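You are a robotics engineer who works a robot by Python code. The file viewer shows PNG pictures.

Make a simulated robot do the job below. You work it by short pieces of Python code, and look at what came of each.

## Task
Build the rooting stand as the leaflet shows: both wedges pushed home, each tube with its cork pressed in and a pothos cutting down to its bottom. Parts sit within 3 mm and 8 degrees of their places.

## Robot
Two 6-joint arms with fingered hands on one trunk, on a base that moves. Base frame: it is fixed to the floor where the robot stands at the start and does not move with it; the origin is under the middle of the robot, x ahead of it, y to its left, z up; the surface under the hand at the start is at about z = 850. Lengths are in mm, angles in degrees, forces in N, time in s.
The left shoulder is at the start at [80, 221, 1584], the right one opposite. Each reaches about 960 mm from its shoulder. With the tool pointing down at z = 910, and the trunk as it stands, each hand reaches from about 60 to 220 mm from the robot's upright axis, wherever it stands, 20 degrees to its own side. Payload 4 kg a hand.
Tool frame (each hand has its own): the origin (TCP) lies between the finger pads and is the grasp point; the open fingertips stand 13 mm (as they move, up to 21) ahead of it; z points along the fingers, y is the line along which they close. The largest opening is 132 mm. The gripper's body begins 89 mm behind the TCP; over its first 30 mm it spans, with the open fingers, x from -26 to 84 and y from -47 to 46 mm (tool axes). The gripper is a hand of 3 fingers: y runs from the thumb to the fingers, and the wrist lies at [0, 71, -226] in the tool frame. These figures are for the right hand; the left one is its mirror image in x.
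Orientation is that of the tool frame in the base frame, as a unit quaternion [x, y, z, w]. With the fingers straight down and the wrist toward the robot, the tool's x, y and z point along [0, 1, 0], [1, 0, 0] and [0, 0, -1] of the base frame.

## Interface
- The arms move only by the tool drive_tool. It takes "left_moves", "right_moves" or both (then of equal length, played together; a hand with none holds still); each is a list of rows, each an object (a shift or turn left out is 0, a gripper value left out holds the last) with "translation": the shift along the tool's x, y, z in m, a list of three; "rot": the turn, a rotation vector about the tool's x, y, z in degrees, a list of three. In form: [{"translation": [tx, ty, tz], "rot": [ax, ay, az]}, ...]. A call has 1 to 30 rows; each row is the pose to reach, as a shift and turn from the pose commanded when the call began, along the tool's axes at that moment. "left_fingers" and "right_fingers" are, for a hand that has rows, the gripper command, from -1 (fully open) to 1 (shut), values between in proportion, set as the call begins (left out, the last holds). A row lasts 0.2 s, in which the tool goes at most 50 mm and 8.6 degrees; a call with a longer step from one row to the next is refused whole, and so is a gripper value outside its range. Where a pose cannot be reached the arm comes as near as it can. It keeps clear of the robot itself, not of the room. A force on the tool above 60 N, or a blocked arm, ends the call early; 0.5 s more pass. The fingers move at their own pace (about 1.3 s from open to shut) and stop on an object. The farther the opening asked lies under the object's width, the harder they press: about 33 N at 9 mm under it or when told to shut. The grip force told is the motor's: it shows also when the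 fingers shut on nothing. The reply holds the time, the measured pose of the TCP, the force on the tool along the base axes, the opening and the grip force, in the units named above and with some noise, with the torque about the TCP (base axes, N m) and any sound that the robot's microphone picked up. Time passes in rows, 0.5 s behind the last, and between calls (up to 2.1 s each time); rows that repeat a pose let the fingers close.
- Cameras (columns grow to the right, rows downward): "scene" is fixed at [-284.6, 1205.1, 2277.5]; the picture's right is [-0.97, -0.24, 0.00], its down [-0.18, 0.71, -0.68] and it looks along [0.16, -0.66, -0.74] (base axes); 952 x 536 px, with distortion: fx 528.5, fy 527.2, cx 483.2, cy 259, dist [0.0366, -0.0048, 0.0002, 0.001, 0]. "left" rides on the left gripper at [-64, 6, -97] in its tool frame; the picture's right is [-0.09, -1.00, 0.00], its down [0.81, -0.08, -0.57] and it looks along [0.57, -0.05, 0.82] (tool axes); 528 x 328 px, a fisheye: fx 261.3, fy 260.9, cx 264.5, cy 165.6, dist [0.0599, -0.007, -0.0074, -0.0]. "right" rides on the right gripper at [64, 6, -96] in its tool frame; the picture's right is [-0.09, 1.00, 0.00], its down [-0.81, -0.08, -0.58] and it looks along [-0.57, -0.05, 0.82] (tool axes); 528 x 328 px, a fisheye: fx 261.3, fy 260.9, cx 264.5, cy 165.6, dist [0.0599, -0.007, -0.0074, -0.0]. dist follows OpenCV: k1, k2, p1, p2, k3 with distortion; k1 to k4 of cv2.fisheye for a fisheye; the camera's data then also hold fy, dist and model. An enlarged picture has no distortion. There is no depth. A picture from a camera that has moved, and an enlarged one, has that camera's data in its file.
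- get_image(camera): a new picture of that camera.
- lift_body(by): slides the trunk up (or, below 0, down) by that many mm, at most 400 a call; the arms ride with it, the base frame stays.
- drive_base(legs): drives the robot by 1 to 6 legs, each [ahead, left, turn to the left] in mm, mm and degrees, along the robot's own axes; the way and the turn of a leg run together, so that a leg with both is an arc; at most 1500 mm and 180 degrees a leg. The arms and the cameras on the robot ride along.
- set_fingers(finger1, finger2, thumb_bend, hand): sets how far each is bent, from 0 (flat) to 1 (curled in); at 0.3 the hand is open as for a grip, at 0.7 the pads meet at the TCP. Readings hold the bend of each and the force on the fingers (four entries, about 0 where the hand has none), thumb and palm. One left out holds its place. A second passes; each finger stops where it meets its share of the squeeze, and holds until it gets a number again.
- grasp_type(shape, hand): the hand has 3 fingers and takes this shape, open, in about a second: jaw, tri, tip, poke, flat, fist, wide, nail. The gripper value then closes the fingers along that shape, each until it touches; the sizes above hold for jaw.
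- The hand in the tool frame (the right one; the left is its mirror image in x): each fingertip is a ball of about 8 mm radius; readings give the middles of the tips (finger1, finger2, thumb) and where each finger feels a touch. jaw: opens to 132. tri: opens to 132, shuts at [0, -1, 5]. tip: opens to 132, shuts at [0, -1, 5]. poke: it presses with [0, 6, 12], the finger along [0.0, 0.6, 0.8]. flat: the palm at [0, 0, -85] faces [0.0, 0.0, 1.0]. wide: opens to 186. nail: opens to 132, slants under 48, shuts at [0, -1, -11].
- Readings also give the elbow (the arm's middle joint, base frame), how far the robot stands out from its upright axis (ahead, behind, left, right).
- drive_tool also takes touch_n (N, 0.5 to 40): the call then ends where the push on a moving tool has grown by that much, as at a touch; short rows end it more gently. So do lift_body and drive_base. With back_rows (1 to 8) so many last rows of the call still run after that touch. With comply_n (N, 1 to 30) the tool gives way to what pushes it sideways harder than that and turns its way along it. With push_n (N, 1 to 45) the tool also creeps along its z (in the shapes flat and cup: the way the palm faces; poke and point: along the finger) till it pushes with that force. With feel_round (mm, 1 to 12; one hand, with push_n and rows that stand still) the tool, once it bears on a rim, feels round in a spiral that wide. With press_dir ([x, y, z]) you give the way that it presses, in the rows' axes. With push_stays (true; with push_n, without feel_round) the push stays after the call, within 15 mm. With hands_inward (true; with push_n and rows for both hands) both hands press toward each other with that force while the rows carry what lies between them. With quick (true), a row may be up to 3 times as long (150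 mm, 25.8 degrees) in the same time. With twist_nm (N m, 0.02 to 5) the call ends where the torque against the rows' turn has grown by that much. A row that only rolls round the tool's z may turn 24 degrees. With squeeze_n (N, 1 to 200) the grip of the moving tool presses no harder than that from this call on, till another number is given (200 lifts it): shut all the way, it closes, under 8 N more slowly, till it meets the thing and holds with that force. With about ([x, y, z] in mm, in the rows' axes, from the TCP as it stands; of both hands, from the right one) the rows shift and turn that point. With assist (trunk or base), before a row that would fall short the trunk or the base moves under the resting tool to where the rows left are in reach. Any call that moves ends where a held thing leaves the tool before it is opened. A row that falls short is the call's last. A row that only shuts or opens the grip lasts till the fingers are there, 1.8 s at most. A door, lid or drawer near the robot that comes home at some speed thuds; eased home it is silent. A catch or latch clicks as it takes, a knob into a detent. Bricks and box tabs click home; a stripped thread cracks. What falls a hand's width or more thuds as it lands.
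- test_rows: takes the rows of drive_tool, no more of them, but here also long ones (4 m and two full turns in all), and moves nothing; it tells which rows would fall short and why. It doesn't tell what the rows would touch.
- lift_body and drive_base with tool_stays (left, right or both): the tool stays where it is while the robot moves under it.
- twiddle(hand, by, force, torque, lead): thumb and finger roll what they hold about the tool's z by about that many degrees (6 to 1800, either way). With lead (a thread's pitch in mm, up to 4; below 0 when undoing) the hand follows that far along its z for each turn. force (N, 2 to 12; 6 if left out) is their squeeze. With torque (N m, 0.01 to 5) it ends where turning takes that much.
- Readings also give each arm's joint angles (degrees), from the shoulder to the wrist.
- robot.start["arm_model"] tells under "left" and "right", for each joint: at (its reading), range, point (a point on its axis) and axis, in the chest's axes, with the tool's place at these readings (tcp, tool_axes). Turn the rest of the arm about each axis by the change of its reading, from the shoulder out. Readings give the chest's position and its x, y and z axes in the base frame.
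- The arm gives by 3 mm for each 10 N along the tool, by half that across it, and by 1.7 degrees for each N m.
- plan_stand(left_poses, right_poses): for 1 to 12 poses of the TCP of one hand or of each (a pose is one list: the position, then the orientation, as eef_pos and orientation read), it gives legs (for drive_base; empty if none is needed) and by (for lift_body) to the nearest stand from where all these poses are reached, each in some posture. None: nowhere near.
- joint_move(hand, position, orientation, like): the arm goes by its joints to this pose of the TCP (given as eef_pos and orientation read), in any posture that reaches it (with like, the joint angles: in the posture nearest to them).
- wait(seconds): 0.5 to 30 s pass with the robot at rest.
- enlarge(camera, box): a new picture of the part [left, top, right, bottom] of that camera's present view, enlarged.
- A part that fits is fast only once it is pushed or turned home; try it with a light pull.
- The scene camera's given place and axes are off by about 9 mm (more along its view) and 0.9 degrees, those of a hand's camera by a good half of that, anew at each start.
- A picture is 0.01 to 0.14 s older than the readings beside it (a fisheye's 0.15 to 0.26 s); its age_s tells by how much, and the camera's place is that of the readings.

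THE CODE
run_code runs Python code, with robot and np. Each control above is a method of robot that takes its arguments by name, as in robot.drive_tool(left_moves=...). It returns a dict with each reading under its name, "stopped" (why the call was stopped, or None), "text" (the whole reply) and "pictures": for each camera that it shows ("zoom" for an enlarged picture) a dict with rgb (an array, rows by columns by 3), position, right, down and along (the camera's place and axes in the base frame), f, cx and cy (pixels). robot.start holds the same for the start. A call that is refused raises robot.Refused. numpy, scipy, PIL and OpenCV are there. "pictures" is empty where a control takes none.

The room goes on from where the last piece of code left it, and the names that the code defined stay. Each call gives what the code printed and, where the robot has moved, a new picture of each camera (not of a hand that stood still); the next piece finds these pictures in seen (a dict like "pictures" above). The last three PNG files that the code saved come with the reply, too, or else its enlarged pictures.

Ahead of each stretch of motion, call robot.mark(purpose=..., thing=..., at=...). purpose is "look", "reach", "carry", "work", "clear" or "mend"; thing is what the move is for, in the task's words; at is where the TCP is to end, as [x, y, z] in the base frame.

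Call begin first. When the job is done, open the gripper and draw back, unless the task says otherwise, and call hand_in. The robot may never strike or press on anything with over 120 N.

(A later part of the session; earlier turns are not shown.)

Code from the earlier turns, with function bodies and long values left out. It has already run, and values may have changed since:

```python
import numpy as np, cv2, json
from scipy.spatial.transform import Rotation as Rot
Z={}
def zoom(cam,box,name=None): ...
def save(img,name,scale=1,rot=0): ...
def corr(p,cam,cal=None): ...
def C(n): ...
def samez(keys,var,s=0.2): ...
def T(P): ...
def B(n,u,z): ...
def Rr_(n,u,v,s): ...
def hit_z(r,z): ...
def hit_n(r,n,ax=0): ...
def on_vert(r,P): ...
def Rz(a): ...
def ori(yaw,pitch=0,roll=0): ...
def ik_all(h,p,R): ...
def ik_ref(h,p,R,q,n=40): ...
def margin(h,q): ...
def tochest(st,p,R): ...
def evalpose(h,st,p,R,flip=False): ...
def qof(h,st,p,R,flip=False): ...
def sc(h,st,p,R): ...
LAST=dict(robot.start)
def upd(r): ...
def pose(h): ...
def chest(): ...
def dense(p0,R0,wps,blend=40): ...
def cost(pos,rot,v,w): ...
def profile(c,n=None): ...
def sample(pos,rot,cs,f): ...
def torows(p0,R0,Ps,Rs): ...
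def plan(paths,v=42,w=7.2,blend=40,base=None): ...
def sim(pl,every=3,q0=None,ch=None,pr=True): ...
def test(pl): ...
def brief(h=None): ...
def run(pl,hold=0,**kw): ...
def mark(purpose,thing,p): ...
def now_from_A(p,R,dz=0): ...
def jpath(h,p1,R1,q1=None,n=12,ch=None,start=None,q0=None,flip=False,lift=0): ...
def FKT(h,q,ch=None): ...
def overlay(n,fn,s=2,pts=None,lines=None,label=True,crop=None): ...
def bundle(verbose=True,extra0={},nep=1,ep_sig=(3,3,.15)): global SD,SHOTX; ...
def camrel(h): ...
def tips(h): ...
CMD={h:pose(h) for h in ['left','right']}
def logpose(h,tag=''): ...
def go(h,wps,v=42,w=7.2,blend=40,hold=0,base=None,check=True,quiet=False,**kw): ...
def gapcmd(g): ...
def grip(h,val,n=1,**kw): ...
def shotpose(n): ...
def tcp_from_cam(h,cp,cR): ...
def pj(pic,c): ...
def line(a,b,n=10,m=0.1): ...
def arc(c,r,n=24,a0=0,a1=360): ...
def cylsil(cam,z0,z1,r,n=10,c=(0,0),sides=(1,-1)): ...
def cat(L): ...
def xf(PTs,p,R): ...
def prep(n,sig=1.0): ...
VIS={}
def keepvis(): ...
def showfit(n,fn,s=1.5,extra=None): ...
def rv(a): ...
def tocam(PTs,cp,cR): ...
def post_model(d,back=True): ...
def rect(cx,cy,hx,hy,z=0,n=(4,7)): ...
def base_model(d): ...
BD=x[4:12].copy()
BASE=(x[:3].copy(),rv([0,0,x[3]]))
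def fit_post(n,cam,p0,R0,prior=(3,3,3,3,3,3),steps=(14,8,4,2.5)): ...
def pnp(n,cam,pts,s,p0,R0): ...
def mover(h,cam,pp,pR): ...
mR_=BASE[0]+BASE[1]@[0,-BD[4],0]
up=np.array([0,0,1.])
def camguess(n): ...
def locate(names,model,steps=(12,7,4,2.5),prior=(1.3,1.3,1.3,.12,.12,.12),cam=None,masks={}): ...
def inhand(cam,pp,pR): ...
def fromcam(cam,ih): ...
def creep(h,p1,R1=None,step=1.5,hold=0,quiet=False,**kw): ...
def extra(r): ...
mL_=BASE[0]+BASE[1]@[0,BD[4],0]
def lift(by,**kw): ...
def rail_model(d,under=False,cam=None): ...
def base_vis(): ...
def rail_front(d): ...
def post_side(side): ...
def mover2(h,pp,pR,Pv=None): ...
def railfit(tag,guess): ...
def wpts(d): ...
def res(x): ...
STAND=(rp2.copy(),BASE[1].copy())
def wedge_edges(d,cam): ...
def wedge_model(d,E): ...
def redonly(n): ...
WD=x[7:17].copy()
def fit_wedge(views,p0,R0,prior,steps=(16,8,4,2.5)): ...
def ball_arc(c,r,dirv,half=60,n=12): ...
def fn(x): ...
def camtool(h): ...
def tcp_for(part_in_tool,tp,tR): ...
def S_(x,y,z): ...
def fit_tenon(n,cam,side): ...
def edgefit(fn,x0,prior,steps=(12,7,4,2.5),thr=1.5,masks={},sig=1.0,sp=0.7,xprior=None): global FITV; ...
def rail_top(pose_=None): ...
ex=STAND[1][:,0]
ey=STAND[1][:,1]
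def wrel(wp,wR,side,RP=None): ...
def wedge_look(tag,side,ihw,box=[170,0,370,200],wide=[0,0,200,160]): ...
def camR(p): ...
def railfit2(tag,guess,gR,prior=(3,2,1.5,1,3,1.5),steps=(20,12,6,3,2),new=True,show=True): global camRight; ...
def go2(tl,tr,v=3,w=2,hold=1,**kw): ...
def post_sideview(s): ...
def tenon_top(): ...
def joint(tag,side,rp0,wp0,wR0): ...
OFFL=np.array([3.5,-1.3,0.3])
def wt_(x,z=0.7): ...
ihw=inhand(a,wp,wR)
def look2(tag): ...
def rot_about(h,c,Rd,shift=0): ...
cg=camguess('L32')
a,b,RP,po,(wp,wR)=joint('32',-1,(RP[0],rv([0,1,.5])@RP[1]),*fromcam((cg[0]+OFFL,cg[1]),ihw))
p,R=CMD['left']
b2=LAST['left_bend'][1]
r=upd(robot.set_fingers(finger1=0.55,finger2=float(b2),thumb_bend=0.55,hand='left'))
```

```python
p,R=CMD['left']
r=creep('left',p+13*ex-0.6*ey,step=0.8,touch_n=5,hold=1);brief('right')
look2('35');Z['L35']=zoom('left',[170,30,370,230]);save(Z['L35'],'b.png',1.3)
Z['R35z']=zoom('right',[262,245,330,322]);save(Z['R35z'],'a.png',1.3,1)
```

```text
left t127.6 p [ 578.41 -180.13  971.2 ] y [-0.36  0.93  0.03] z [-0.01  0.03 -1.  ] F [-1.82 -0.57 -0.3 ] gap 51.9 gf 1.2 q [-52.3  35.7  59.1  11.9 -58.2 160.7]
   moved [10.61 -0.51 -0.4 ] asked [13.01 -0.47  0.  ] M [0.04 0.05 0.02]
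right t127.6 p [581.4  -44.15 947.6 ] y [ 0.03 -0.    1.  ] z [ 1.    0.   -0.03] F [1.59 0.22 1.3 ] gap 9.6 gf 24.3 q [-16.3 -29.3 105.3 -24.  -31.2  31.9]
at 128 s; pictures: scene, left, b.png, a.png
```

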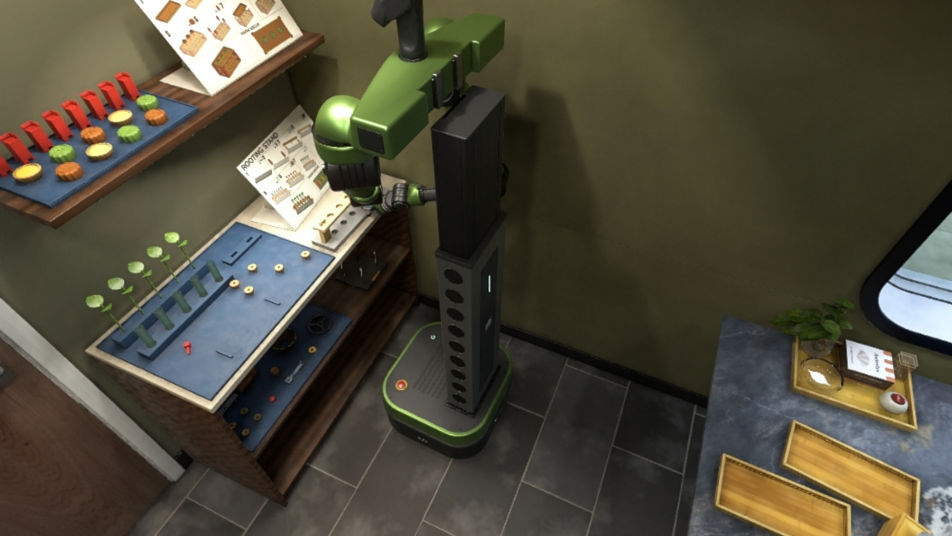

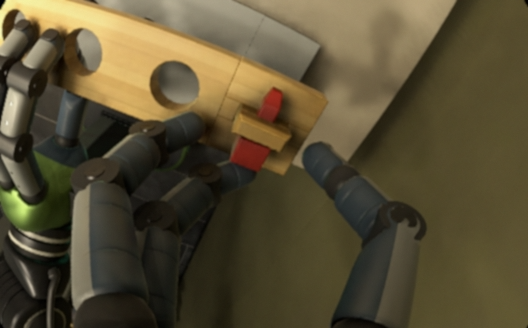

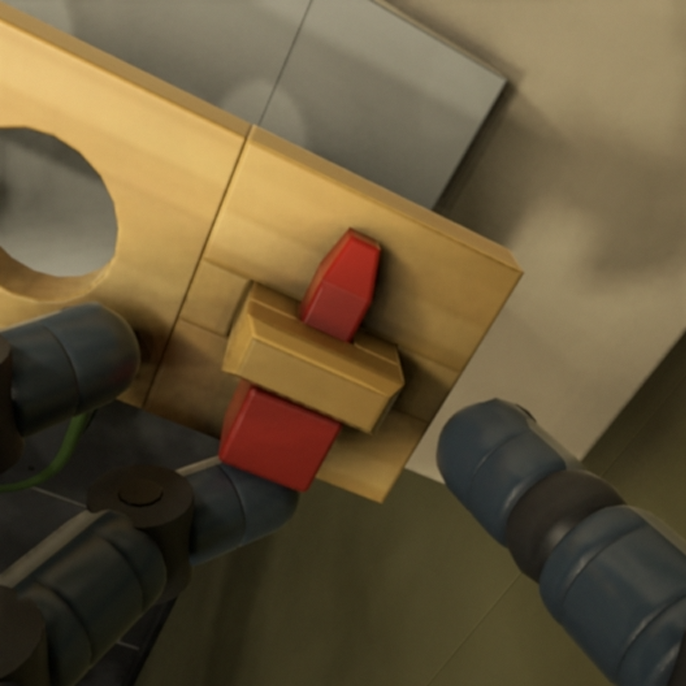

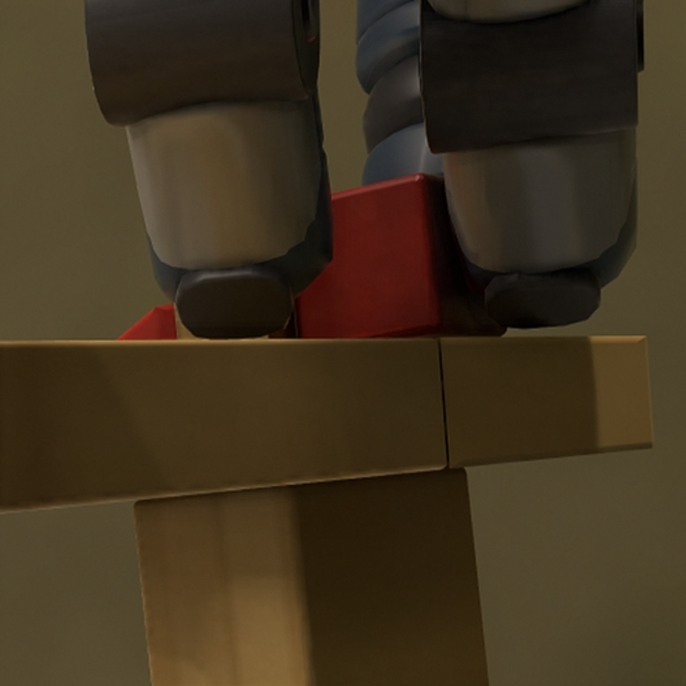

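```python
def wedge_in_place(tag,side,gap0,RP0,show=True):
    nL=['L%s'%tag,'L%sw'%tag];cL=camguess(nL[0]);cL=(cL[0]+OFFL,cL[1]);bm=xf(base_model(BD),*BASE)
    w0=np.array([-12.04-gap0,side*160.4,0]);E=wedge_edges(WD,RP0[1].T@(cL[0]-RP0[0])-w0)
    tt=cat([line((-5,-13,15.2),(-5,13,15.2),10),line((5,13.1,15.2),(-5,13.1,15.2),5,.2),line((-5,-13.1,15.2),(5,-13.1,15.2),5,.2),line((5,-13,0),(5,-5,0),4),line((5,13,0),(5,5,0),4)])
    def parts(x):
        ra=(RP0[0]+x[6:9],rv(x[9:12])@RP0[1]);return (cL[0]+x[:3],rv(x[3:6])@cL[1]),ra,(ra[0]+ra[1]@(w0+[x[12],x[13],0]),ra[1]@rv([0,0,x[14]])),(ra[0]+ra[1]@[x[15],side*160.4+x[16],0],ra[1]@rv([0,x[17],0]))
    def fn(x):
        c,ra,we,te=parts(x);m=cat([bm,rail_top(ra),xf(wedge_model(WD,E),*we),xf(tt,*te)]);return {n:tocam(m,*c) for n in nL}
    x,sd,info=edgefit(fn,np.zeros(18),[1.5,1.5,1.5,.12,.12,.12,3,1,1,.3,2.5,1,3,.5,2,.4,.4,2],steps=(24,16,10,6,3,2));keepvis()
    c,ra,we,te=parts(x);print(info,'cam',x[:6],'rail',ra[0],np.degrees(Rot.from_matrix(ra[1]@BASE[1].T).as_rotvec()),'gap %.2f'%(gap0-x[12]+x[15]),x[12:])
    if show: showfit(nL[0],'a.png',1.4)
    VIS.clear();return c,ra
c_,RP=wedge_in_place('35',-1,2,(RP[0]+[1.5,0,0.3],rv([0,2,.5])@RP[1]))
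Z['L35z']=zoom('left',[215,80,305,175]);save(np.clip((Z['L35z']['rgb']/255.)**0.7*255,0,255).astype(np.uint8),'b.png',1.5)
```

```text
n=422/1368 in=340 med=0.30 cam [ 1.04  0.83  0.52 -0.02 -0.01  0.02] rail [585.47 -16.12 951.5 ] [-0.1   2.04  1.65] gap 0.68 [ 2.07  0.41 -1.06  0.75  0.66  1.33]
at 128 s; pictures: a.png, b.png
```

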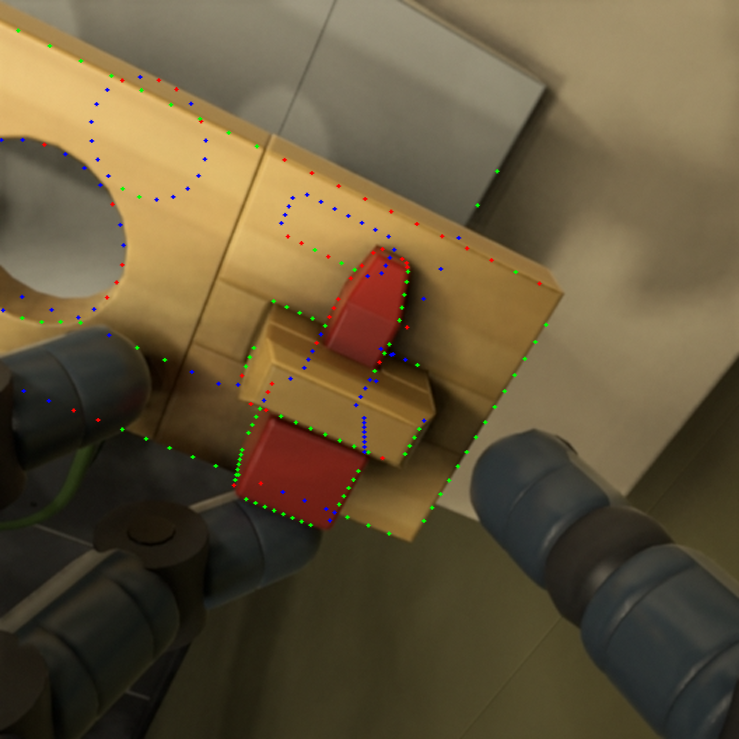

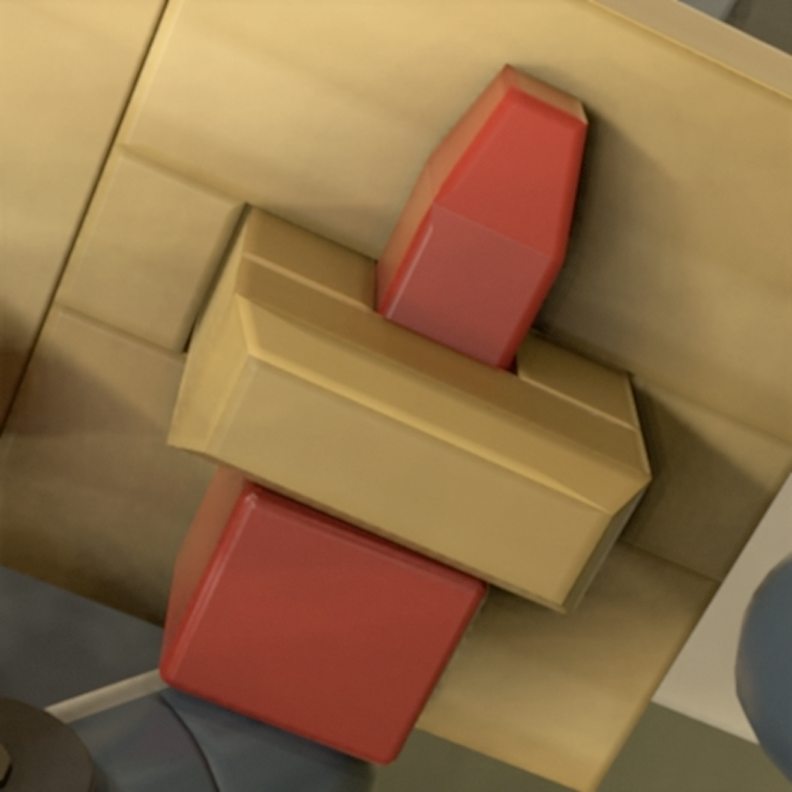

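```python
p,R=CMD['left']
r=creep('left',p+6*ex,step=0.5,touch_n=4.5,hold=1);brief('right');print(r['text'][-300:])
look2('36');Z['L36']=zoom('left',[170,30,370,230])
c_,RP=wedge_in_place('36',-1,0.5,RP,show=False)
Z['L36z']=zoom('left',[215,80,305,175]);save(np.clip((Z['L36z']['rgb']/255.)**0.7*255,0,255).astype(np.uint8),'b.png',1.5)
Z['R36z']=zoom('right',[262,245,330,322]);save(Z['R36z'],'a.png',1.3,1)
```

```text
>> ["stopped in row 10 (left hand): the force on the tool changed by as much as was asked; the commanded pose now lies on the row's line, as far along as the tool got"]
left t130.0 p [ 581.35 -179.02  970.6 ] y [-0.36  0.93  0.03] z [-0.01  0.03 -1.  ] F [-2.37  1.15 -0.3 ] gap 51.9 gf 1.4 q [-52.1  36.   58.7  12.1 -58.1 160.5]
   moved [ 2.94  1.1  -0.6 ] asked [6.   0.06 0.  ] M [-0.04  0.   -0.01]
right t130.0 p [582.89 -42.94 946.3 ] y [0.03 0.   1.  ] z [ 1.   -0.   -0.03] F [ 1.69  0.24 -0.5 ] gap 9.6 gf 23.8 q [-16.1 -29.2 105.3 -23.7 -31.4  31.5]
.0, 381.0]
chest position: [136.8, 103.5, 1491.0]
chest axes: [[0.9806, -0.196, -0.0014], [0.196, 0.9806, 0.0012], [0.0012, -0.0015, 1.0]]
stopped in row 10 (left hand): the force on the tool changed by as much as was asked; the commanded pose now lies on the row's line, as far along as the tool got
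n=411/1366 in=333 med=0.31 cam [ 0.43 -1.45  2.2  -0.14  0.02 -0.04] rail [587.09 -18.18 953.84] [-0.23  2.66  1.79] gap 0.73 [ 0.53  0.59 -1.33  0.76  0.68  1.5 ]
at 130 s; pictures: scene, b.png, a.png
```

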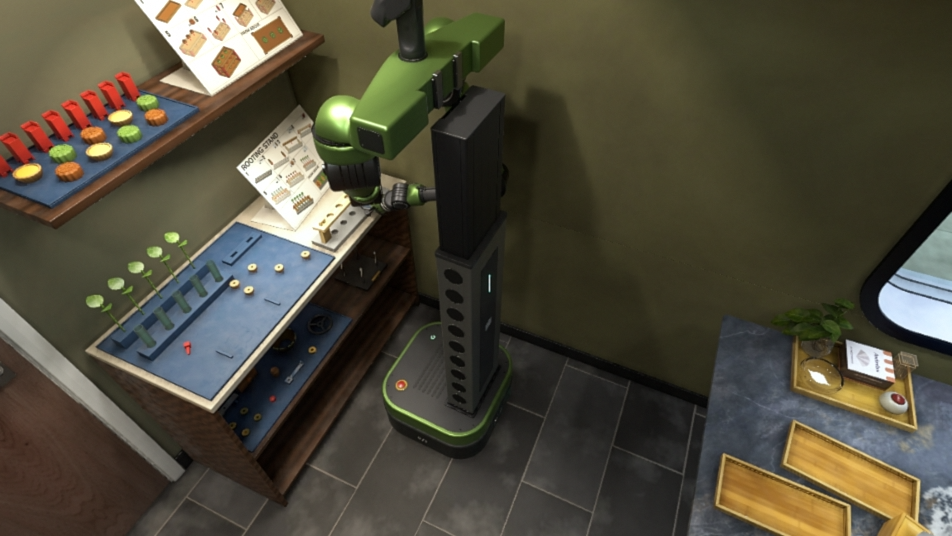

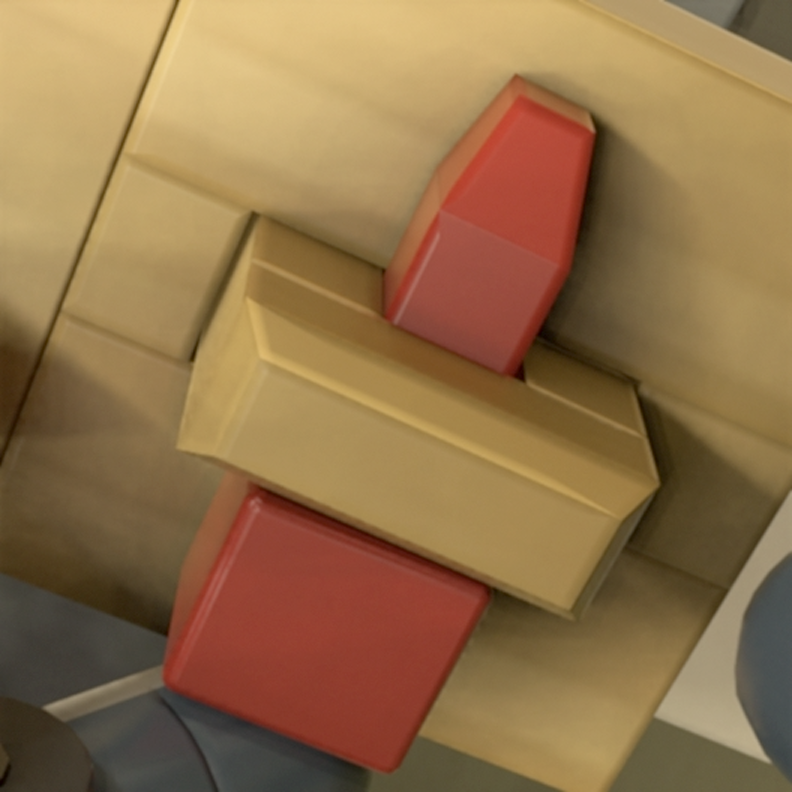

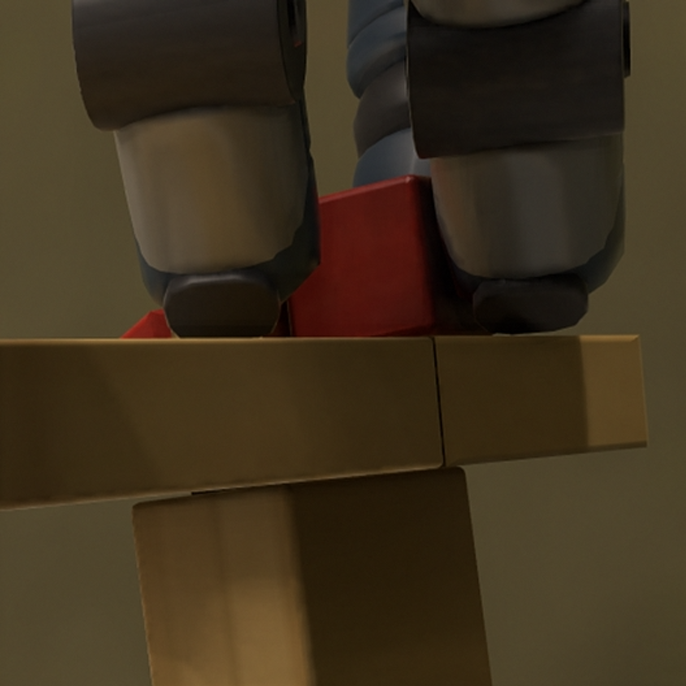

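```python
p,R=CMD['left']
go('left',[(p-10.5*ex+0.6*up,R)],v=4,quiet=True,hold=2);brief()
look2('37');Z['L37']=zoom('left',[170,30,370,230])
c_,RP=wedge_in_place('37',-1,0.5,(STAND[0]+[1,0,0.5],rv([0,2,1.4])@STAND[1]))
Pv,Rv=tcp_from_cam('left',*c_);wc_=RP[0]+RP[1]@[-12.5,-160.4,0]
print([RP[1].T@(Pv+Rv@np.array(t)-wc_) for t in ([-12,15,5],[0,-11,3])])
```

```text
left t131.6 p [ 570.67 -180.16  971.4 ] y [-0.36  0.93  0.03] z [-0.01  0.03 -1.  ] F [-0.57 -0.22  0.2 ] gap 51.9 gf 0.1 q [-53.   34.8  60.9  11.3 -58.8 161.6]
right t131.6 p [581.14 -43.39 946.8 ] y [ 0.03 -0.    1.  ] z [ 1.   -0.   -0.03] F [-1.18 -0.24 -0.7 ] gap 9.6 gf 24.2 q [-16.4 -29.2 105.3 -24.2 -31.4  32.1]
n=418/1368 in=338 med=0.31 cam [ 0.34 -0.75 -2.23 -0.12 -0.06  0.01] rail [586.42 -18.54 949.67] [-0.04  1.45  0.72] gap 1.29 [ 0.12 -0.07 -0.59  0.91  0.52 -3.36]
[array([ 0.91, 16.05, 13.31]), array([ -1.43, -12.53,  14.49])]
at 132 s; pictures: scene, left, a.png
```

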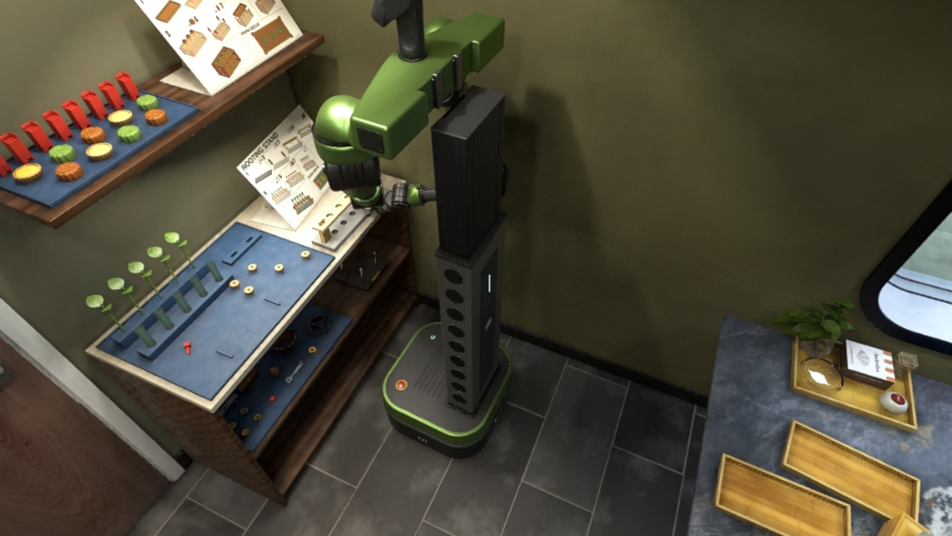

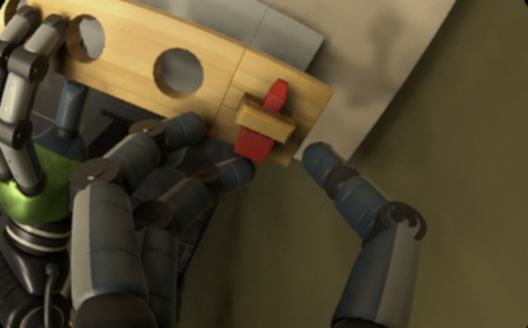

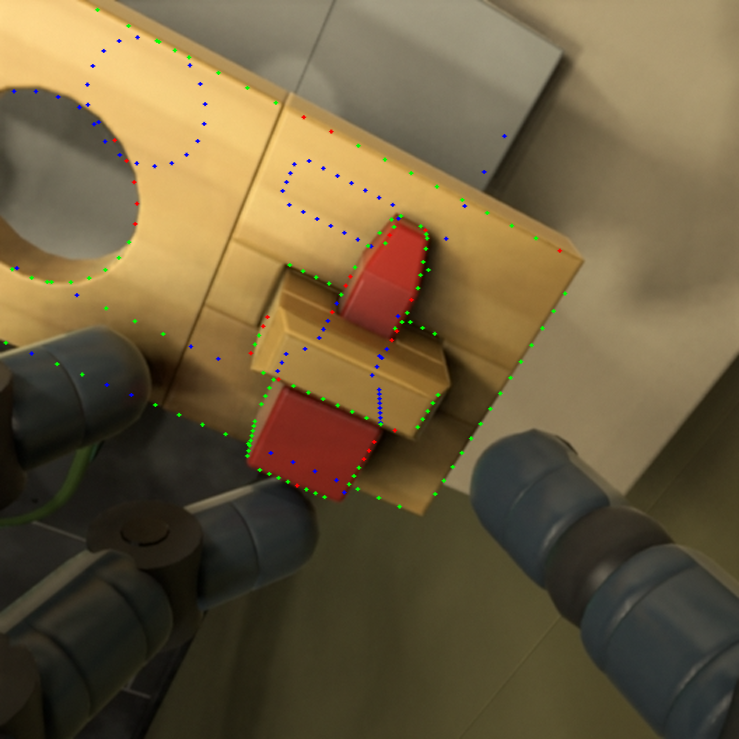

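```python
p,R=CMD['left']
go('left',[(p-2.2*ex,R)],v=4,quiet=True)
r=upd(robot.set_fingers(finger1=0.72,thumb_bend=0.72,hand='left'));extra(r);brief('left');print(LAST['left_fingertips'],LAST['left_finger forces'])
p,R=CMD['left']
r=creep('left',p-6*ex,step=0.8,touch_n=3,hold=2);brief('right')
look2('38');Z['L38']=zoom('left',[170,30,370,230])
c_,RP=wedge_in_place('38',-1,2,(STAND[0]+[1,0,0.0],rv([0,1,.2])@STAND[1]))
Z['L38z']=zoom('left',[215,70,315,175]);save(np.clip((Z['L38z']['rgb']/255.)**0.7*255,0,255).astype(np.uint8),'b.png',1.4)
```

```text
left t134.0 p [ 568.49 -177.94  971.9 ] y [-0.36  0.93  0.03] z [-0.01  0.03 -1.  ] F [-0.79  0.86  0.  ] gap 14.1 gf 3.1 q [-53.1  34.5  61.4  11.2 -59.  161.8]
[[-12.1, 13.4, 6.0], [12.4, 6.1, 4.0], [0.2, -14.4, 4.6]] [3.5, 0.0, 0.1, 0.0, 3.1, 0.0]
left t136.1 p [ 562.1  -179.13  971.3 ] y [-0.36  0.93  0.03] z [-0.01  0.03 -1.  ] F [-0.16  0.27  0.6 ] gap 14.1 gf 5.4 q [-53.6  33.8  62.6  10.8 -59.4 162.5]
   moved [-6.39 -1.19 -0.6 ] asked [-6.   -0.06  0.  ] M [ 0.04 -0.03  0.02]
right t136.1 p [581.16 -43.49 946.9 ] y [0.03 0.   1.  ] z [ 1.   -0.   -0.03] F [-0.14  0.18 -0.7 ] gap 9.7 gf 24.1 q [-16.4 -29.2 105.3 -24.3 -31.4  32.3]
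n=399/1368 in=305 med=0.37 cam [ 1.3  -0.44  0.84 -0.14 -0.01 -0.08] rail [587.   -16.36 951.1 ] [-0.04  0.35 -0.86] gap 3.81 [-0.92 -0.76 -0.99  0.9   0.16 -5.1 ]
at 136 s; pictures: scene, left, a.png, b.png
```

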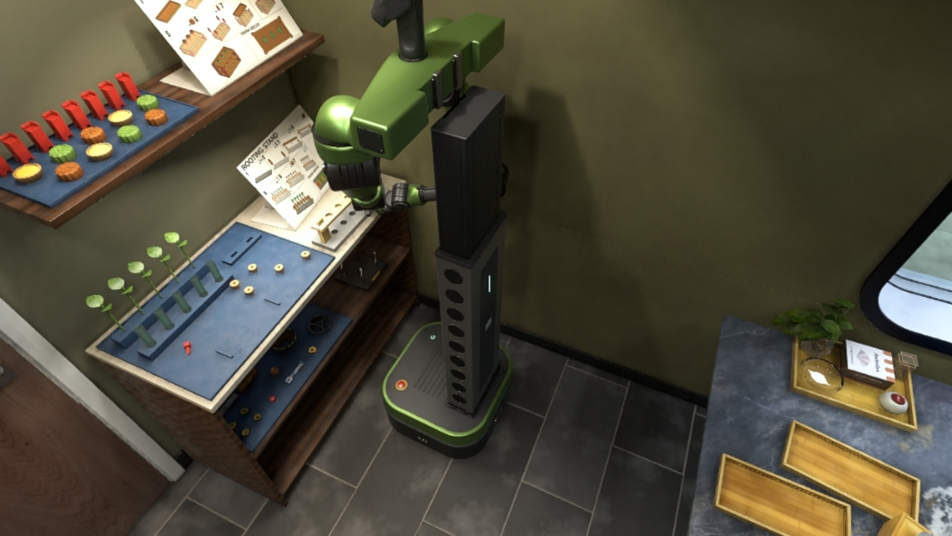

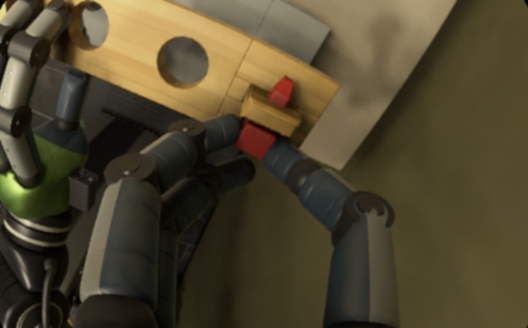

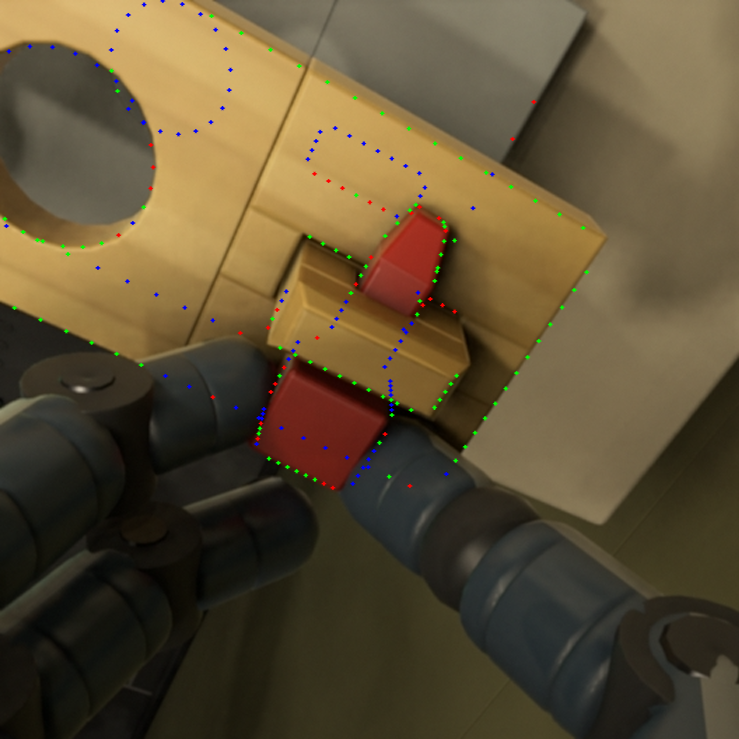

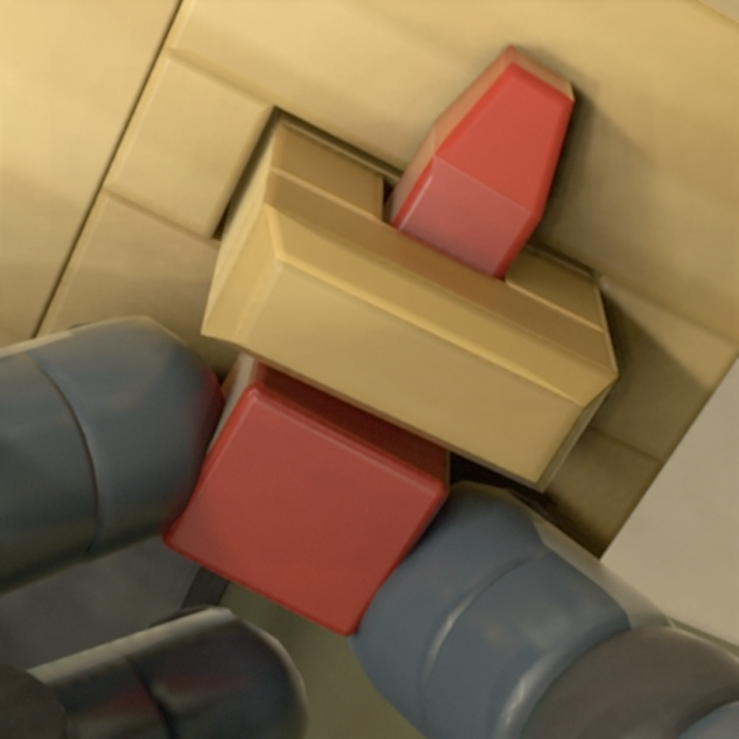

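```python
Pv,Rv=tcp_from_cam('left',*c_);offL=CMD['left'][0]-Pv;print(offL,pose('left')[0]-Pv)
Rb=ori(78,6,10)
def tcp_tip(tip,target,R): return np.array(target,float)-R@np.array(tip,float)
pb=tcp_tip([12,8,5],S_(25+8.6+4,-160.4,-3.5),Rb)+offL
p,R=CMD['left']
W=[(p+[0,0,34],R,14),(pb+[0,0,52],Rb,18),(pb,Rb)]
pl=plan({'left':W},v=22,base=CMD);sim(pl,2);test(pl);print(Rb[:,1],Rb[:,2],[STAND[1].T@(pb-offL+Rb@np.array(t)-S_(0,-160.4,0)) for t in ([-12,8,5],[12,8,5],[0,-9,4],[12,24,-7])])
```

```text
[-1.38 -0.98  7.52] [-1.94 -0.08  1.81]
l 0 [ 563 -180  985] q [-53  34  64  11 -61 163] m9 e0.0 dq1 el [ 331  157 1201] wr [ 538 -118 1212]
l 2 [ 576 -182 1011] q [-52  37  64  14 -65 155] m16 e0.0 dq7 el [ 344  147 1214] wr [ 554 -124 1239]
l 4 [ 604 -185 1011] q [-51  44  52  19 -67 138] m34 e0.0 dq8 el [ 368  128 1246] wr [ 586 -139 1242]
l 6 [ 631 -188 1002] q [-50  52  35  22 -65 121] m32 e0.0 dq10 el [ 394  106 1291] wr [ 613 -153 1235]
l 8 [ 632 -188  965] q [-50  60  12  26 -52 114] m10 e0.5 dq13 el [ 410   86 1338] wr [ 614 -153 1199]
l 9 [ 632 -188  959] q [-50  61  10  26 -50 113] m8 e4.0 dq2 el [ 411   85 1342] wr [ 612 -151 1194]
left rows 10 min margin 8.0 max step 13.9
left hand would fall short: row 10 (row 10: the arm is stretched; short by 7.0 mm and 0.0 degrees; the last pose is in reach with the trunk moved by -50.0 mm; with assist the robot looks for a place from which the rows are in reach)
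left fingertips at the last pose, as now bent (base frame): [[599.0, -300.0, 952.0], [574.0, -299.0, 950.0], [578.0, -320.0, 947.0]]
[0.19 0.97 0.17] [ 0.14  0.15 -0.98] [array([60.9 , -5.19, -0.99]), array([37.6, -0. , -3.5]), array([ 45.77, -19.15,  -4.2 ]), array([39.09, 13.68, 11.02])]
at 136 s; pictures: scene
```

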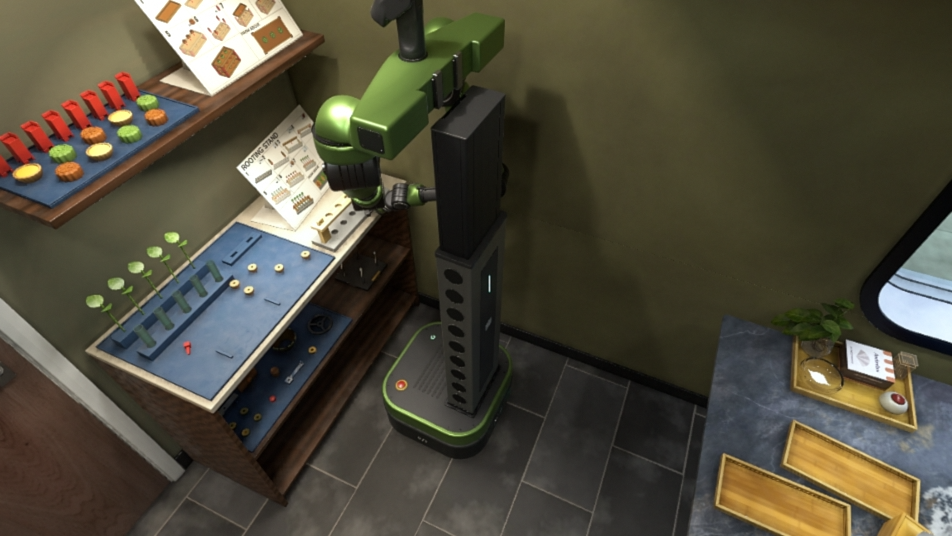

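```python
import inspect
brief('left'); brief('right')
print(LAST['text'][:3000])
im=robot.get_image(camera='scene'); 
from PIL import Image
Image.fromarray(im['pictures']['scene']['rgb']).save('s.png')
iml=robot.get_image(camera='left'); Image.fromarray(iml['pictures']['left']['rgb']).resize((1056,656)).save('l.png')
imr=robot.get_image(camera='right'); Image.fromarray(imr['pictures']['right']['rgb']).resize((1056,656)).save('r.png')
```

```text
left t136.1 p [ 562.1  -179.13  971.3 ] y [-0.36  0.93  0.03] z [-0.01  0.03 -1.  ] F [-0.16  0.27  0.6 ] gap 14.1 gf 5.4 q [-53.6  33.8  62.6  10.8 -59.4 162.5]
right t136.1 p [581.16 -43.49 946.9 ] y [0.03 0.   1.  ] z [ 1.   -0.   -0.03] F [-0.14  0.18 -0.7 ] gap 9.7 gf 24.1 q [-16.4 -29.2 105.3 -24.3 -31.4  32.3]
time: 136.1
left_eef_pos: [515.6, -286.7, 971.3]
left_orientation: [-0.087, 0.996, 0.014, -0.002]
left_wrist_force: [-0.1, 0.3, 0.6]
left_mean force: [0.29, 0.52, 0.37]
left_moment: [0.03, -0.04, 0.02]
left_finger_gap: 14.1
left_gripper_force: 5.4
left_shape: fingers
left_bend: [0.66, 0.71, 0.69]
left_finger forces: [5.4, 0.0, 0.0, 0.1, 5.2, 0.0]
left_fingertips: [[-11.7, 13.6, 5.9], [12.4, 6.1, 4.0], [0.7, -13.2, 4.2]]
left_touch: [[-9.0, 8.4, 5.8], -, [-3.3, -6.2, 5.8]]
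left_joint angles: [-53.6, 33.8, 0.0, 62.6, 10.8, -59.4, 162.5]
left_elbow: [358.9, 90.7, 1199.0]
right_eef_pos: [561.1, -157.5, 946.9]
right_orientation: [0.556, 0.454, 0.44, 0.539]
right_wrist_force: [-0.1, 0.2, -0.7]
right_mean force: [-0.45, -0.18, -0.55]
right_moment: [-0.02, -0.01, -0.03]
right_finger_gap: 9.7
right_gripper_force: 24.1
right_shape: jaw
right_bend: [0.67, 0.67, 0.68]
right_finger forces: [10.2, 11.3, 0.0, 0.1, 22.8, 0.1]
right_fingertips: [[12.5, 12.6, 3.9], [-11.7, 13.5, 4.0], [-0.3, -9.9, 2.8]]
right_touch: [[12.4, 8.1, 4.2], [-12.9, 8.0, 3.6], [0.1, -4.2, 2.6]]
right_joint angles: [-16.4, -29.2, 0.0, 105.3, -24.3, -31.4, 32.3]
right_elbow: [19.5, -140.0, 1146.8]
left joints allow a turn about the tool's z of: [80.0, 0.0]
trunk travel left (down, up): [-743.0, 97.0]
robot x, y, heading: [135.0, 109.3, -11.4]
stands out: [537.0, 290.0, 319.0, 369.0]
chest position: [136.6, 103.4, 1491.1]
chest axes: [[0.9806, -0.1961, -0.0014], [0.1961, 0.9806, 0.0013], [0.0011, -0.0015, 1.0]]
at 136 s; pictures: s.png, l.png, r.png
```

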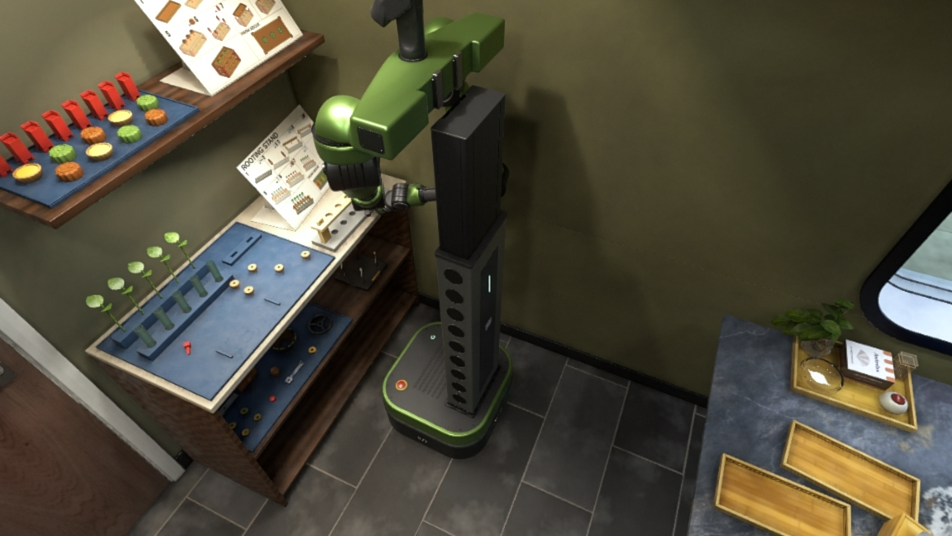

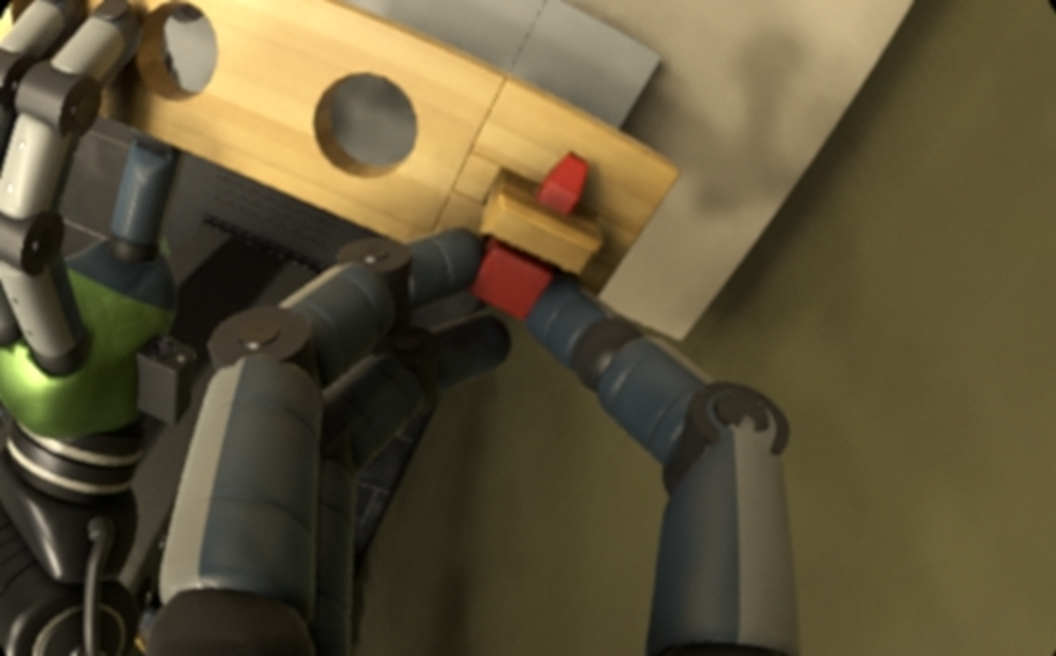

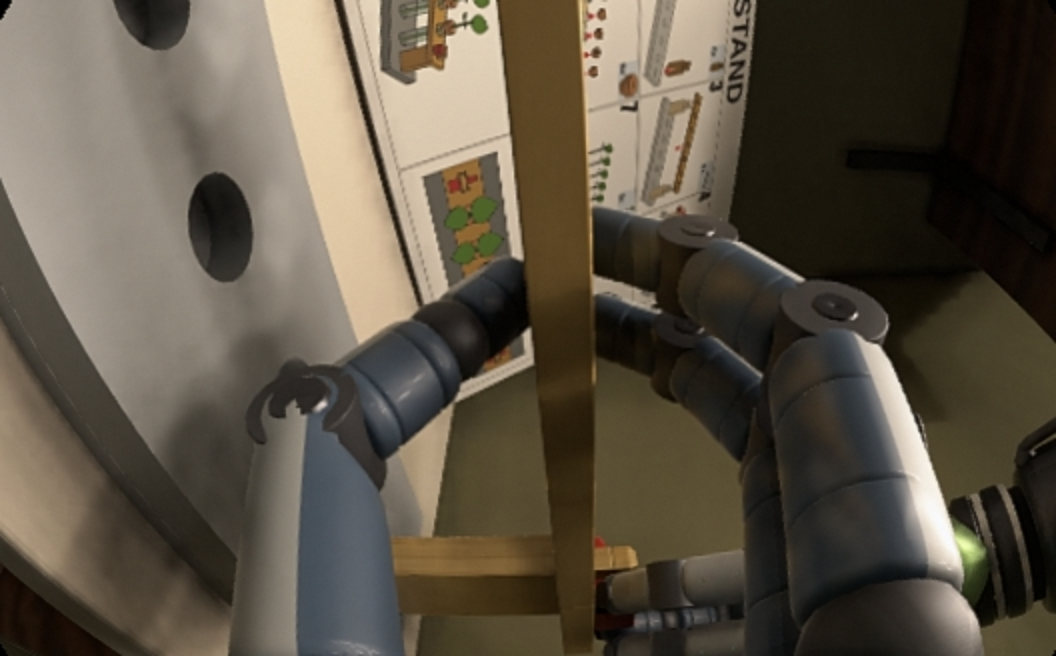

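```python
print(evalpose.__doc__, ori.__doc__)
print(np.round(ori(0,10,0),2)); print(np.round(ori(0,0,10),2))
print(chest(), mL_, mR_)
for h,side in [('right',-1),('left',-1),('left',1),('right',1)]:
  for tz in [1400,1490,1580]:
    for yaw in [0]:
      for pitch in [-20,0,20]:
       for roll in [0,10]:
        p=S_(-7,side*160.4,17)
        try:
            r=evalpose(h,(111,130,0,tz),p,ori(yaw,pitch,roll))
        except Exception as e:
            r=e
        print(h,side,tz,yaw,pitch,roll,r)
```

```text
None table frame: tool y at azimuth yaw (0=+n, 90=+u), z down; pitch about y (for yaw 90: + tips z toward +n); roll about x (for yaw 0: + tips z toward +n)
[[ 0.    1.    0.  ]
 [ 0.98  0.   -0.17]
 [-0.17  0.   -0.98]]
[[ 0.    0.98  0.17]
 [ 1.    0.    0.  ]
 [ 0.    0.17 -0.98]]
(array([ 113.47,  128.36, 1491.1 ]), array([[ 1., -0.,  0.],
       [ 0.,  1., -0.],
       [-0.,  0.,  1.]])) [582.29 143.7  868.42] [ 585.45 -176.97  868.42]
right -1 1400 0 -20 0 m -45 D 533 q[  20   20   97    5 -160  -23] el[ 338 -145 1060] wr[ 642 -254 1180]
right -1 1400 0 -20 10 m -40 D 496 q[  22   15  105   12 -155  -18] el[ 310 -140 1048] wr[ 602 -257 1188]
right -1 1400 0 0 0 m -43 D 509 q[  11   17  102  -19 -159  -26] el[ 332 -119 1055] wr[ 642 -177 1193]
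right -1 1400 0 0 10 m -37 D 469 q[  12   13  111  -13 -153  -22] el[ 303 -115 1043] wr[ 602 -177 1202]
right -1 1400 0 20 0 m -39 D 507 q[   1   16  103  -40 -155  -25] el[ 323  -94 1050] wr[ 642 -100 1180]
right -1 1400 0 20 10 m -33 D 467 q[   1   10  111  -35 -148  -22] el[ 291  -93 1039] wr[ 602  -97 1188]
right -1 1490 0 -20 0 m -31 D 576 q[  20   16   86    3 -147  -25] el[ 320 -139 1142] wr[ 642 -254 1180]
right -1 1490 0 -20 10 m -25 D 541 q[  22   11   95    8 -141  -22] el[ 287 -131 1130] wr[ 602 -257 1188]
right -1 1490 0 0 0 m -29 D 551 q[  11   14   92  -12 -145  -18] el[ 308 -114 1135] wr[ 642 -177 1193]
right -1 1490 0 0 10 m -23 D 514 q[  12    8  101   -9 -139  -17] el[ 273 -109 1124] wr[ 602 -177 1202]
right -1 1490 0 20 0 m -27 D 552 q[   1   12   92  -27 -143  -10] el[ 301  -93 1132] wr[ 642 -100 1180]
right -1 1490 0 20 10 m -20 D 515 q[   1    6  101  -26 -136   -9] el[ 264  -92 1122] wr[ 602  -97 1188]
right -1 1580 0 -20 0 m -16 D 629 q[  20   17   71    2 -131  -26] el[ 322 -140 1233] wr[ 642 -254 1180]
right -1 1580 0 -20 10 m -11 D 596 q[  22   10   81    6 -126  -25] el[ 283 -130 1219] wr[ 602 -257 1188]
right -1 1580 0 0 0 m -15 D 605 q[  11   13   78   -9 -130  -14] el[ 305 -114 1224] wr[ 642 -177 1193]
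right -1 1580 0 0 10 m  -8 D 569 q[  12    6   88   -7 -124  -14] el[ 265 -107 1212] wr[ 602 -177 1202]
right -1 1580 0 20 0 m -13 D 607 q[   1   12   77  -21 -129   -1] el[ 300  -93 1222] wr[ 642 -100 1180]
right -1 1580 0 20 10 m  -7 D 572 q[   1    5   87  -21 -122   -2] el[ 258  -92 1211] wr[ 602  -97 1188]
left -1 1400 0 -20 0 far 789
left -1 1400 0 -20 10 far 766
left -1 1400 0 0 0 far 727
left -1 1400 0 0 10 m   3 D 700 q[ -52   55   39   25 -112   58] el[ 388   93 1215] wr[ 601 -177 1202]
left -1 1400 0 20 0 m   3 D 678 q[ -45   46   52   44 -112   49] el[ 397  142 1169] wr[ 642 -100 1180]
left -1 1400 0 20 10 m   6 D 647 q[ -47   40   65   37 -109   53] el[ 370  153 1138] wr[ 601  -97 1188]
left -1 1490 0 -20 0 far 819
left -1 1490 0 -20 10 far 796
left -1 1490 0 0 0 far 758
left -1 1490 0 0 10 far 731
left -1 1490 0 20 0 m  17 D 712 q[-45  50  29  40 -98  36] el[ 407  132 1279] wr[ 642 -100 1180]
left -1 1490 0 20 10 m  18 D 682 q[-47  40  50  35 -97  44] el[ 369  154 1227] wr[ 601  -97 1188]
left -1 1580 0 -20 0 far 857
left -1 1580 0 -20 10 far 834
left -1 1580 0 0 0 far 798
left -1 1580 0 0 10 far 771
left -1 1580 0 20 0 far 756
left -1 1580 0 20 10 far 726
left 1 1400 0 -20 0 m -40 D 579 q[ -32   27   85   17 -155   52] el[ 359  242 1084] wr[ 639   67 1180]
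left 1 1400 0 -20 10 m -36 D 546 q[ -35   23   94    5 -152   44] el[ 333  248 1069] wr[ 598   64 1188]
left 1 1400 0 0 0 m -35 D 540 q[ -25   22   95   33 -151   49] el[ 347  277 1068] wr[ 639  144 1193]
left 1 1400 0 0 10 m -31 D 503 q[ -27   18  104   24 -147   44] el[ 320  283 1055] wr[ 598  144 1202]
left 1 1400 0 20 0 m -29 D 521 q[ -16   18  100   48 -145   42] el[ 330  309 1055] wr[ 639  221 1180]
left 1 1400 0 20 10 m -24 D 481 q[ -17   13  108   41 -139   39] el[ 300  316 1043] wr[ 598  224 1188]
left 1 1490 0 -20 0 m -26 D 619 q[ -32   25   74   11 -142   45] el[ 347  249 1166] wr[ 639   67 1180]
left 1 1490 0 -20 10 m -23 D 587 q[ -35   19   83    4 -138   42] el[ 318  259 1150] wr[ 598   64 1188]
left 1 1490 0 0 0 m -23 D 580 q[ -25   19   85   24 -139   38] el[ 328  286 1148] wr[ 639  144 1193]
left 1 1490 0 0 10 m -18 D 544 q[ -27   13   94   18 -133   36] el[ 297  295 1135] wr[ 598  144 1202]
left 1 1490 0 20 0 m -19 D 565 q[ -16   14   89   37 -134   28] el[ 310  315 1137] wr[ 639  221 1180]
left 1 1490 0 20 10 m -12 D 527 q[ -17    8   98   33 -128   27] el[ 275  323 1125] wr[ 598  224 1188]
left 1 1580 0 -20 0 m -10 D 668 q[ -32   26   56    9 -126   42] el[ 355  244 1262] wr[ 639   67 1180]
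left 1 1580 0 -20 10 m  -7 D 638 q[ -35   20   68    3 -123   41] el[ 319  258 1241] wr[ 598   64 1188]
left 1 1580 0 0 0 m  -9 D 631 q[ -25   19   70   19 -125   30] el[ 328  285 1238] wr[ 639  144 1193]
left 1 1580 0 0 10 m  -4 D 597 q[ -27   12   80   15 -119   31] el[ 291  298 1223] wr[ 598  144 1202]
left 1 1580 0 20 0 m  -6 D 619 q[ -16   14   74   30 -122   17] el[ 311  315 1227] wr[ 639  221 1180]
left 1 1580 0 20 10 m   0 D 584 q[ -17    8   84   28 -115   18] el[ 270  325 1214] wr[ 598  224 1188]
right 1 1400 0 -20 0 m -27 D 528 q[ -19   19   98   49 -142   45] el[ 334  -39 1058] wr[ 639   67 1180]
right 1 1400 0 -20 10 m -21 D 490 q[ -21   14  107   41 -137   42] el[ 305  -47 1046] wr[ 598   64 1188]
right 1 1400 0 0 0 m -33 D 551 q[ -27   24   92   35 -149   52] el[ 352   -5 1074] wr[ 639  144 1193]
right 1 1400 0 0 10 m -29 D 515 q[ -30   20  101   25 -145   47] el[ 326  -12 1060] wr[ 598  144 1202]
right 1 1400 0 20 0 m -37 D 593 q[ -35   29   81   19 -153   56] el[ 364   32 1093] wr[ 639  221 1180]
right 1 1400 0 20 10 m -35 D 561 q[ -37   25   90    8 -150   48] el[ 339   26 1077] wr[ 598  224 1188]
right 1 1490 0 -20 0 m -16 D 572 q[ -19   16   87   38 -132   31] el[ 316  -46 1140] wr[ 639   67 1180]
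right 1 1490 0 -20 10 m -10 D 535 q[ -21   10   96   34 -125   30] el[ 281  -56 1128] wr[ 598   64 1188]
right 1 1490 0 0 0 m -21 D 591 q[ -27   21   82   26 -137   41] el[ 335  -14 1154] wr[ 639  144 1193]
right 1 1490 0 0 10 m -16 D 556 q[ -30   15   91   20 -132   40] el[ 304  -24 1139] wr[ 598  144 1202]
right 1 1490 0 20 0 m -24 D 632 q[ -35   27   70   13 -140   49] el[ 355   26 1175] wr[ 639  221 1180]
right 1 1490 0 20 10 m -21 D 601 q[ -37   22   79    6 -137   46] el[ 326   16 1158] wr[ 598  224 1188]
right 1 1580 0 -20 0 m  -4 D 625 q[ -19   16   72   32 -120   20] el[ 317  -45 1231] wr[ 639   67 1180]
right 1 1580 0 -20 10 m   2 D 590 q[ -21    9   82   29 -113   22] el[ 277  -57 1217] wr[ 598   64 1188]
right 1 1580 0 0 0 m  -7 D 641 q[ -27   21   67   21 -123   33] el[ 337  -13 1244] wr[ 639  144 1193]
right 1 1580 0 0 10 m  -2 D 607 q[ -30   15   77   16 -118   34] el[ 300  -26 1228] wr[ 598  144 1202]
right 1 1580 0 20 0 m  -8 D 681 q[ -35   30   50   10 -123   44] el[ 366   33 1274] wr[ 639  221 1180]
right 1 1580 0 20 10 m  -6 D 651 q[ -37   23   63    5 -121   44] el[ 329   18 1250] wr[ 598  224 1188]
at 136 s; pictures: none, as the robot has not moved
```

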